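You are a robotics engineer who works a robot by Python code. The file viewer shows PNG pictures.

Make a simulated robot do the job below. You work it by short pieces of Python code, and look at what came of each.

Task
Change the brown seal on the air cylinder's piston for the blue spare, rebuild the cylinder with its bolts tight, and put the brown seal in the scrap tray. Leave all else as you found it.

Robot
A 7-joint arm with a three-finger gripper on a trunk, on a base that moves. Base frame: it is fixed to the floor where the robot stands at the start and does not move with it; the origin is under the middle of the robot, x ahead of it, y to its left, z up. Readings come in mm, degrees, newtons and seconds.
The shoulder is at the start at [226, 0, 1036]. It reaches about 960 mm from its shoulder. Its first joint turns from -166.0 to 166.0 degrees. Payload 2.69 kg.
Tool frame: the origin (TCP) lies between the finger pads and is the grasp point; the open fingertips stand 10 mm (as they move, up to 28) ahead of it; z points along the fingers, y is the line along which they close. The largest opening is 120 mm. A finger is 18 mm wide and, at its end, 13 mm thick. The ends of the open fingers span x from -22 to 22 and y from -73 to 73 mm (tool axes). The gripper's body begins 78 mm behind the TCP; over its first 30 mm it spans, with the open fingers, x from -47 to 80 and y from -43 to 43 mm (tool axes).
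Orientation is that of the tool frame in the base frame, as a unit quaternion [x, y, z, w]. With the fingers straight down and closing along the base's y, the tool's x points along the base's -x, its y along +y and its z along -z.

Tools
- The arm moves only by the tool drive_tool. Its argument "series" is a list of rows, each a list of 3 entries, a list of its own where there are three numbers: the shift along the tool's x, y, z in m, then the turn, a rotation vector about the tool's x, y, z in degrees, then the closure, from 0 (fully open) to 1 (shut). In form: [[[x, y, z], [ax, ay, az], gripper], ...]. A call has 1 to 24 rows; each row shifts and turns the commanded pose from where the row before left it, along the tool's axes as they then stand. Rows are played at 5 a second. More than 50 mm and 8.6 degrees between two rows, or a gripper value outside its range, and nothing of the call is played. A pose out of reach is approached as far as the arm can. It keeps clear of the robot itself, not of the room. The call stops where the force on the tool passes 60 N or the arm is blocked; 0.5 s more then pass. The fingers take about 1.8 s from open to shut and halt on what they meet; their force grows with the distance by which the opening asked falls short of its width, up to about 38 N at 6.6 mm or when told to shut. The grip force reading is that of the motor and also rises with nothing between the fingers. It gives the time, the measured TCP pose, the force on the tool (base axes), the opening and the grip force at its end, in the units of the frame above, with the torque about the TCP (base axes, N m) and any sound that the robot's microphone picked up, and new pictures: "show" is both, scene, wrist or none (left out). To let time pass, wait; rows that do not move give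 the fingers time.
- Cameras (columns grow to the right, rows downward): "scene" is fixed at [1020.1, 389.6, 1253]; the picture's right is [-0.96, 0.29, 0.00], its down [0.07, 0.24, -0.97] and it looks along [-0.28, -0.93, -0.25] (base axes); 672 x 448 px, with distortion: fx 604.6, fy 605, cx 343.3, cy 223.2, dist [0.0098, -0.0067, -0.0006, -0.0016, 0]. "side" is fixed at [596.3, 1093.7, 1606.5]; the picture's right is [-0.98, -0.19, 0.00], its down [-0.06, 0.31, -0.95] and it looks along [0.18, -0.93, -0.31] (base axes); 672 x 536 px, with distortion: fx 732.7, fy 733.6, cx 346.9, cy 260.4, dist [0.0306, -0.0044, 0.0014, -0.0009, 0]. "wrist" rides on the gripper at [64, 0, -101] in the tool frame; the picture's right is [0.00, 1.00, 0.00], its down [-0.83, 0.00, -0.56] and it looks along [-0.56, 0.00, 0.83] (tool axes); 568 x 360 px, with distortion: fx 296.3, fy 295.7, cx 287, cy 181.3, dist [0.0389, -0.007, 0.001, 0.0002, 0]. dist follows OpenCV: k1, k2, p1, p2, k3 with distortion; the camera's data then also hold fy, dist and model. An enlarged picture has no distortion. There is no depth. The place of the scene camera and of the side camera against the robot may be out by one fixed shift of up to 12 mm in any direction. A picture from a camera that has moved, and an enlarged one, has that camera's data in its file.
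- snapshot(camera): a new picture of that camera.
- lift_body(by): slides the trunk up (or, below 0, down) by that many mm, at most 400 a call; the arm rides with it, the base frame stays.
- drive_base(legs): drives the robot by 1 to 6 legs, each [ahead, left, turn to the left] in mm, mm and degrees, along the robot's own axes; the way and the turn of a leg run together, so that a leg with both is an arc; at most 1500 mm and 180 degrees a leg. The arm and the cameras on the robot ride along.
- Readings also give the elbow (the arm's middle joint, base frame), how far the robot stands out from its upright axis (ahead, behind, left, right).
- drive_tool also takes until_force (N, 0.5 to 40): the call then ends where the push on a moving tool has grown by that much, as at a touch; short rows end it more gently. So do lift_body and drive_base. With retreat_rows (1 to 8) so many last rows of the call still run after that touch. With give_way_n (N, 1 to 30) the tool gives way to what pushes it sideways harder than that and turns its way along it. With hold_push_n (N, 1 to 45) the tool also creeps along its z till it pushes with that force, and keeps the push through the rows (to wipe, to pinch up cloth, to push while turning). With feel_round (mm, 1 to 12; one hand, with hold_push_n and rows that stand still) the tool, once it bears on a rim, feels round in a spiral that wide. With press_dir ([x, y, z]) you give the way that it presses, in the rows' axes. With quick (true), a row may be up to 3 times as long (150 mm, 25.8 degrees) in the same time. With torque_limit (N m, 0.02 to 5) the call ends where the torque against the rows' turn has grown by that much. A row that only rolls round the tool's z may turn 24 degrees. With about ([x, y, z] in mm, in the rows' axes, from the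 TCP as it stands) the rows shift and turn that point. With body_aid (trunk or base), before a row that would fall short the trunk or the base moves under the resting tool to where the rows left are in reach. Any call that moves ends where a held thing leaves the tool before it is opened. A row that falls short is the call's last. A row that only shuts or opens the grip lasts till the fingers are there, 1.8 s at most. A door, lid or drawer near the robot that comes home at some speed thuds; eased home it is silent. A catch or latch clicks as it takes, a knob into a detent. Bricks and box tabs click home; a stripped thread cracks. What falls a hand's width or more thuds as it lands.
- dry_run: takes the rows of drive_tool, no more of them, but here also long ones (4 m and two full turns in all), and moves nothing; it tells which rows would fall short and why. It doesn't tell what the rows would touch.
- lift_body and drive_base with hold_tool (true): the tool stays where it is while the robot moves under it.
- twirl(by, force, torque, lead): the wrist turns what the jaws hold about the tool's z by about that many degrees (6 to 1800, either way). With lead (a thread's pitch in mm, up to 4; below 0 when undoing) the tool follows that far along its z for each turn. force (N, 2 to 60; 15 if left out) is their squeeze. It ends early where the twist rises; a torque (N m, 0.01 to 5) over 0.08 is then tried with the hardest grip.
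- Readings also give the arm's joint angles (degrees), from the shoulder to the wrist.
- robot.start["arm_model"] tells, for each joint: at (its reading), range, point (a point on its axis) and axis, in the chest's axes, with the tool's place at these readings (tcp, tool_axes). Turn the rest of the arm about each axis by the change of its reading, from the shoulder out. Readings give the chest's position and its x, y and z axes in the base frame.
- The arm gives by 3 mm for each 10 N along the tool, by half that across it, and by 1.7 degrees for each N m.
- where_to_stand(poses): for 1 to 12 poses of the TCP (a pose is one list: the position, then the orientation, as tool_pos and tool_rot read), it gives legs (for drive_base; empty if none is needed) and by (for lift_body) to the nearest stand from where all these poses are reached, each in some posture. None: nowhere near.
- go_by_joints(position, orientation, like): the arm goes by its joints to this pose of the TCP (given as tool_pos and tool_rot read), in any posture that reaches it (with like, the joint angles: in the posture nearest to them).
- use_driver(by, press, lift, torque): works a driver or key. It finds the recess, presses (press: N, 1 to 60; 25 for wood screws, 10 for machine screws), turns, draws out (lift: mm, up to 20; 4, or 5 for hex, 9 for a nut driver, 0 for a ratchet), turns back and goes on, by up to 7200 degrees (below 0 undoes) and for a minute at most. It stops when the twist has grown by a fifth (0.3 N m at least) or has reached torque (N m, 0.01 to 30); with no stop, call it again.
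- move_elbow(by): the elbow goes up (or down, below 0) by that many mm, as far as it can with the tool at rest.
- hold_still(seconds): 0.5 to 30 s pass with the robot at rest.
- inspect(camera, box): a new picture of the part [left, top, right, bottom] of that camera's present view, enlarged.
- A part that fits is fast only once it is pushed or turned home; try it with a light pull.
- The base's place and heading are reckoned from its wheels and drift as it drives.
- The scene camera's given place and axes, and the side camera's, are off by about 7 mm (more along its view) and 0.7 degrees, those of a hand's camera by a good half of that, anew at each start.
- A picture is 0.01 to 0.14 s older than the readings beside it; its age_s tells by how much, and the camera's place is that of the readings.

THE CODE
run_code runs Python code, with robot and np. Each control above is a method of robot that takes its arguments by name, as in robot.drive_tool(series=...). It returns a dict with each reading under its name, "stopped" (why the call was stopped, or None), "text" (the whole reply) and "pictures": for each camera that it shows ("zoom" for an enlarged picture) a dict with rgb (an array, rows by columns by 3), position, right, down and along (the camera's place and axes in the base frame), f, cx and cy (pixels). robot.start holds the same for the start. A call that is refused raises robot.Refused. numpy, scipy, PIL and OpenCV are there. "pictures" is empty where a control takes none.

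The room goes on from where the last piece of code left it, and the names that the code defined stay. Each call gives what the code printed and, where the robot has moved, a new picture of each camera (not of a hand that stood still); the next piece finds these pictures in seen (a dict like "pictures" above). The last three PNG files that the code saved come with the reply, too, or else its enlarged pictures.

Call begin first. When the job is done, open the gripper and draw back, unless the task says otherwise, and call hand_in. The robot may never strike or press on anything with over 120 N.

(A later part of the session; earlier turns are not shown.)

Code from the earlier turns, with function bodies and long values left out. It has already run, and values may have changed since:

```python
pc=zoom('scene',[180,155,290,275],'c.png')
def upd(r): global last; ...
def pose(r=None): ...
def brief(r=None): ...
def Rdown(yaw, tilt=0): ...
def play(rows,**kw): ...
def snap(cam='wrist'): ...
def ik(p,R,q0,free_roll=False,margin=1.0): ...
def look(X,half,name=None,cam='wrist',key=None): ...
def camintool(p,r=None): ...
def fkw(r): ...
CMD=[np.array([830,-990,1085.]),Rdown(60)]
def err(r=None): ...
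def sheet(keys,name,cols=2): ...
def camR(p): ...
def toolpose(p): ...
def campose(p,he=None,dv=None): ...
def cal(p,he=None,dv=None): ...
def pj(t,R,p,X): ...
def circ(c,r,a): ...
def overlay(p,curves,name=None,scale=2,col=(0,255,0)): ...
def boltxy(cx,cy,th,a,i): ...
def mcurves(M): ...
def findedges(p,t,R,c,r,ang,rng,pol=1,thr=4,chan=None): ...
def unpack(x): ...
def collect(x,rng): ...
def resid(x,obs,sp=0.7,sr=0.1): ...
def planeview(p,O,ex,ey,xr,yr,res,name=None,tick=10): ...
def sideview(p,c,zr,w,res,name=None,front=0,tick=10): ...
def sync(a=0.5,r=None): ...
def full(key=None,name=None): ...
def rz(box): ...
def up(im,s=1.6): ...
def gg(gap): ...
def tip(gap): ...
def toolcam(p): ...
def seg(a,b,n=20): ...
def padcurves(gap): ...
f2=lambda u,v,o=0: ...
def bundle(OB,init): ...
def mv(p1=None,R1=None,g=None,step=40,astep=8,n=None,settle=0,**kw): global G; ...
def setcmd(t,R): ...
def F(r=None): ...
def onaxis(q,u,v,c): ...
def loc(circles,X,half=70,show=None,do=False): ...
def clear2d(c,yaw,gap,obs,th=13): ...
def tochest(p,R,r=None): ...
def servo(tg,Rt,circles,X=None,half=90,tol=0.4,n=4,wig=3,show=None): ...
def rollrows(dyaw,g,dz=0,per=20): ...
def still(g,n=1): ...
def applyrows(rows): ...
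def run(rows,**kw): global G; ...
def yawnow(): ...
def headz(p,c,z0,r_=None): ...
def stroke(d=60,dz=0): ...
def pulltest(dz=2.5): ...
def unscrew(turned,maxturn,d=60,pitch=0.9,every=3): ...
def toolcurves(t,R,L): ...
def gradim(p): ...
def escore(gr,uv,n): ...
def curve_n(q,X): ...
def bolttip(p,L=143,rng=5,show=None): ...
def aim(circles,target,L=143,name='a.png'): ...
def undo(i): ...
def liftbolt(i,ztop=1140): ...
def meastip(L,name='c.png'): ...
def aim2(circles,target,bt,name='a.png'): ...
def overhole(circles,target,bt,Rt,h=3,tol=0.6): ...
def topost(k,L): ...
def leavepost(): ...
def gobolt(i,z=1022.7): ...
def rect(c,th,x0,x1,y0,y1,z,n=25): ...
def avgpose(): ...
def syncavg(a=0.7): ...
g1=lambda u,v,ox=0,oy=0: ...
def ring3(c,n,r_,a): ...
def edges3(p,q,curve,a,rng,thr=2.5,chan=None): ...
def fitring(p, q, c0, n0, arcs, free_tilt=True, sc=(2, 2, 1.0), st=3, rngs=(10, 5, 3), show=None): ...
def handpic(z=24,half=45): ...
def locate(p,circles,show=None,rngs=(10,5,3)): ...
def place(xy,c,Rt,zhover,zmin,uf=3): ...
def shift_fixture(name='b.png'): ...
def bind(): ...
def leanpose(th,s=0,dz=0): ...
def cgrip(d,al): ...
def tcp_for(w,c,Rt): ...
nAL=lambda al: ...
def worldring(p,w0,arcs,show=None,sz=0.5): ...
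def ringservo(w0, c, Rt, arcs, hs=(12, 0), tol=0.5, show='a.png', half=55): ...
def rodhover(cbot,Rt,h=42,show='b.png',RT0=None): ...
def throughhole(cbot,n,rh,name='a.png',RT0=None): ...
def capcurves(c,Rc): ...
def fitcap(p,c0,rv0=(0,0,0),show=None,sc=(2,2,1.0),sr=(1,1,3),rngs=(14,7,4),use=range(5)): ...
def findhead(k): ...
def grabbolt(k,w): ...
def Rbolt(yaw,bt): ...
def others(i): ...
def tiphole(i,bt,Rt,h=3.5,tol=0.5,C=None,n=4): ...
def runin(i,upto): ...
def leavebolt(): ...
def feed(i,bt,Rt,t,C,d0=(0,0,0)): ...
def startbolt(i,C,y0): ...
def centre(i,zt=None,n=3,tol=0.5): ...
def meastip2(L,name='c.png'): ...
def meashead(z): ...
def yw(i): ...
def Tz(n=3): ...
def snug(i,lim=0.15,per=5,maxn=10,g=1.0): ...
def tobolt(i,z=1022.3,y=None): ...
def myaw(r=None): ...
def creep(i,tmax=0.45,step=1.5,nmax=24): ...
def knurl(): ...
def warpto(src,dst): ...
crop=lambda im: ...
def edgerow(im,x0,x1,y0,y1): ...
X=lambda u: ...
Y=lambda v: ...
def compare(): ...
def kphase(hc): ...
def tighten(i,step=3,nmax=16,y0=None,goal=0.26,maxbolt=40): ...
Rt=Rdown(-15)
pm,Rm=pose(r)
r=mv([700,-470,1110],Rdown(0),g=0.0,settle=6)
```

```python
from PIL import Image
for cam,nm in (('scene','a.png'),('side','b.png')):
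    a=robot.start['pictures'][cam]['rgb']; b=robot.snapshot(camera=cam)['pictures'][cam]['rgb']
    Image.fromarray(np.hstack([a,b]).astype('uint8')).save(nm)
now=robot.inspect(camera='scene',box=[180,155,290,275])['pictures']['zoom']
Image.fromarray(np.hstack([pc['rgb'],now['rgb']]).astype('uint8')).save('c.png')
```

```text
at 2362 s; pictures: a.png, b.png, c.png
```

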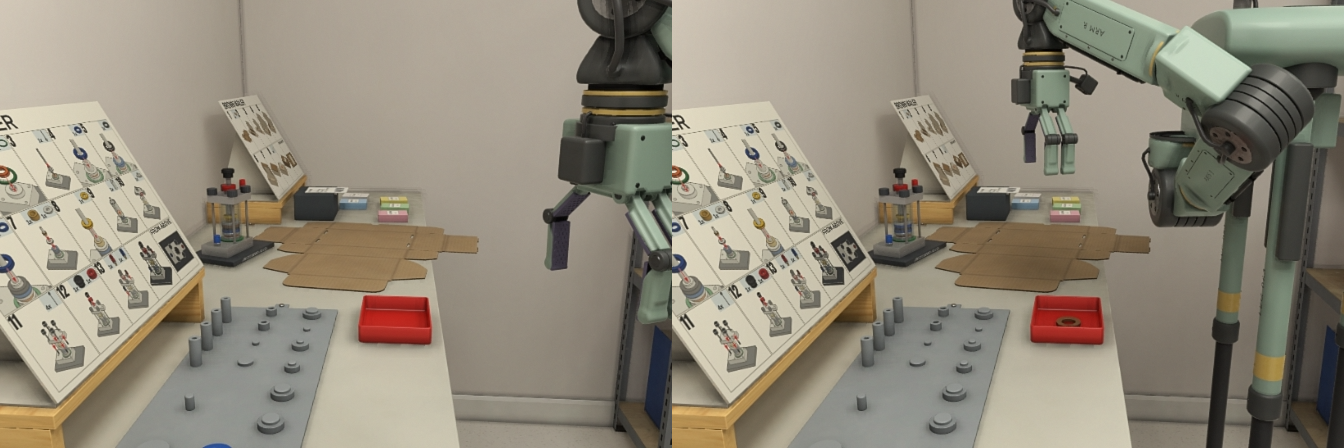

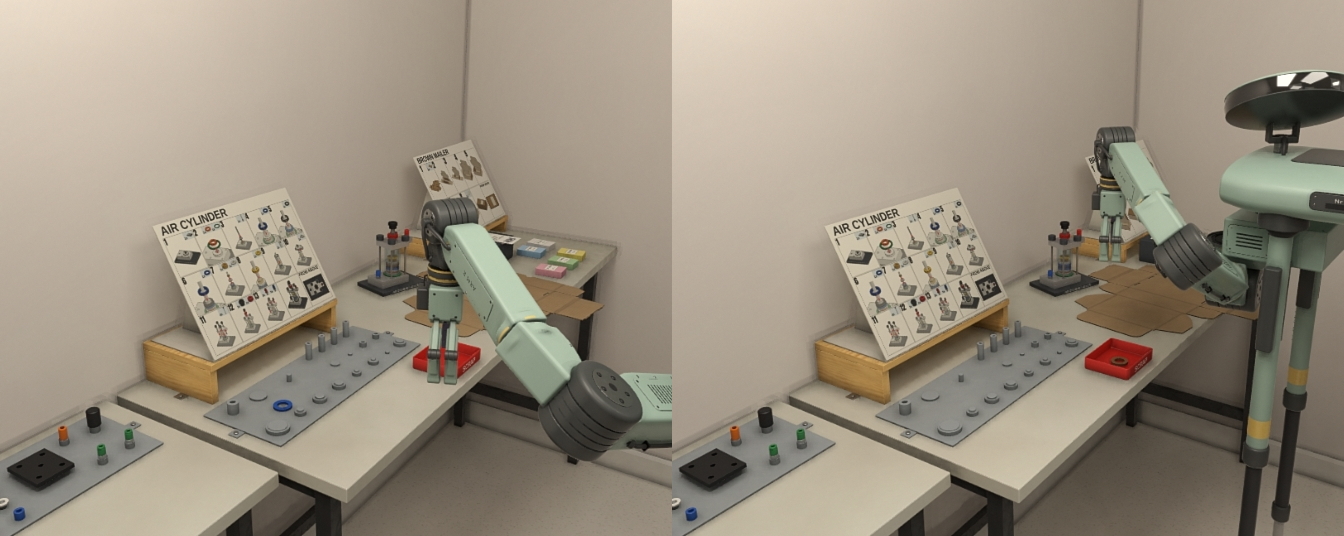

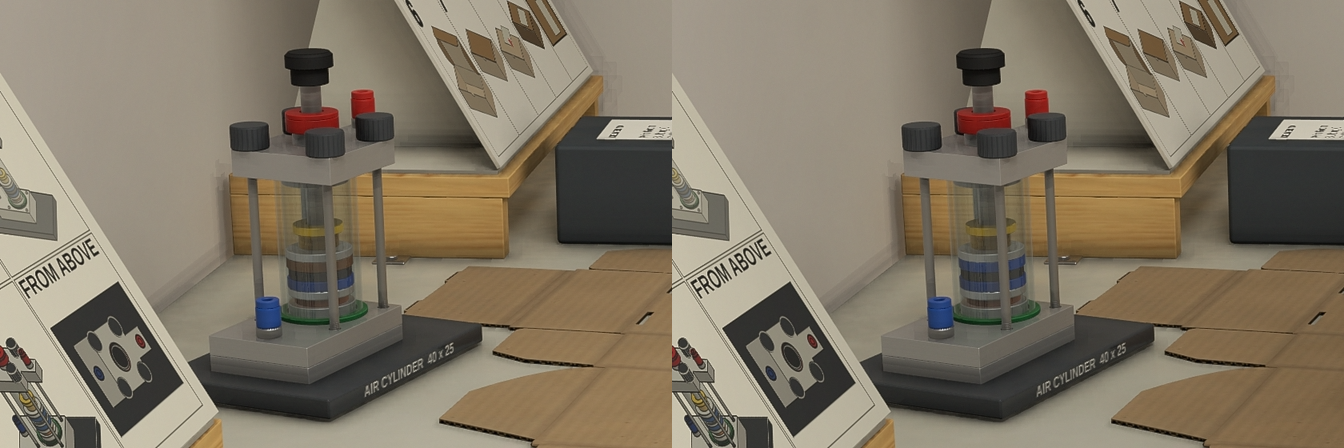

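Request:
hand_in()

```text
Handed in.
```

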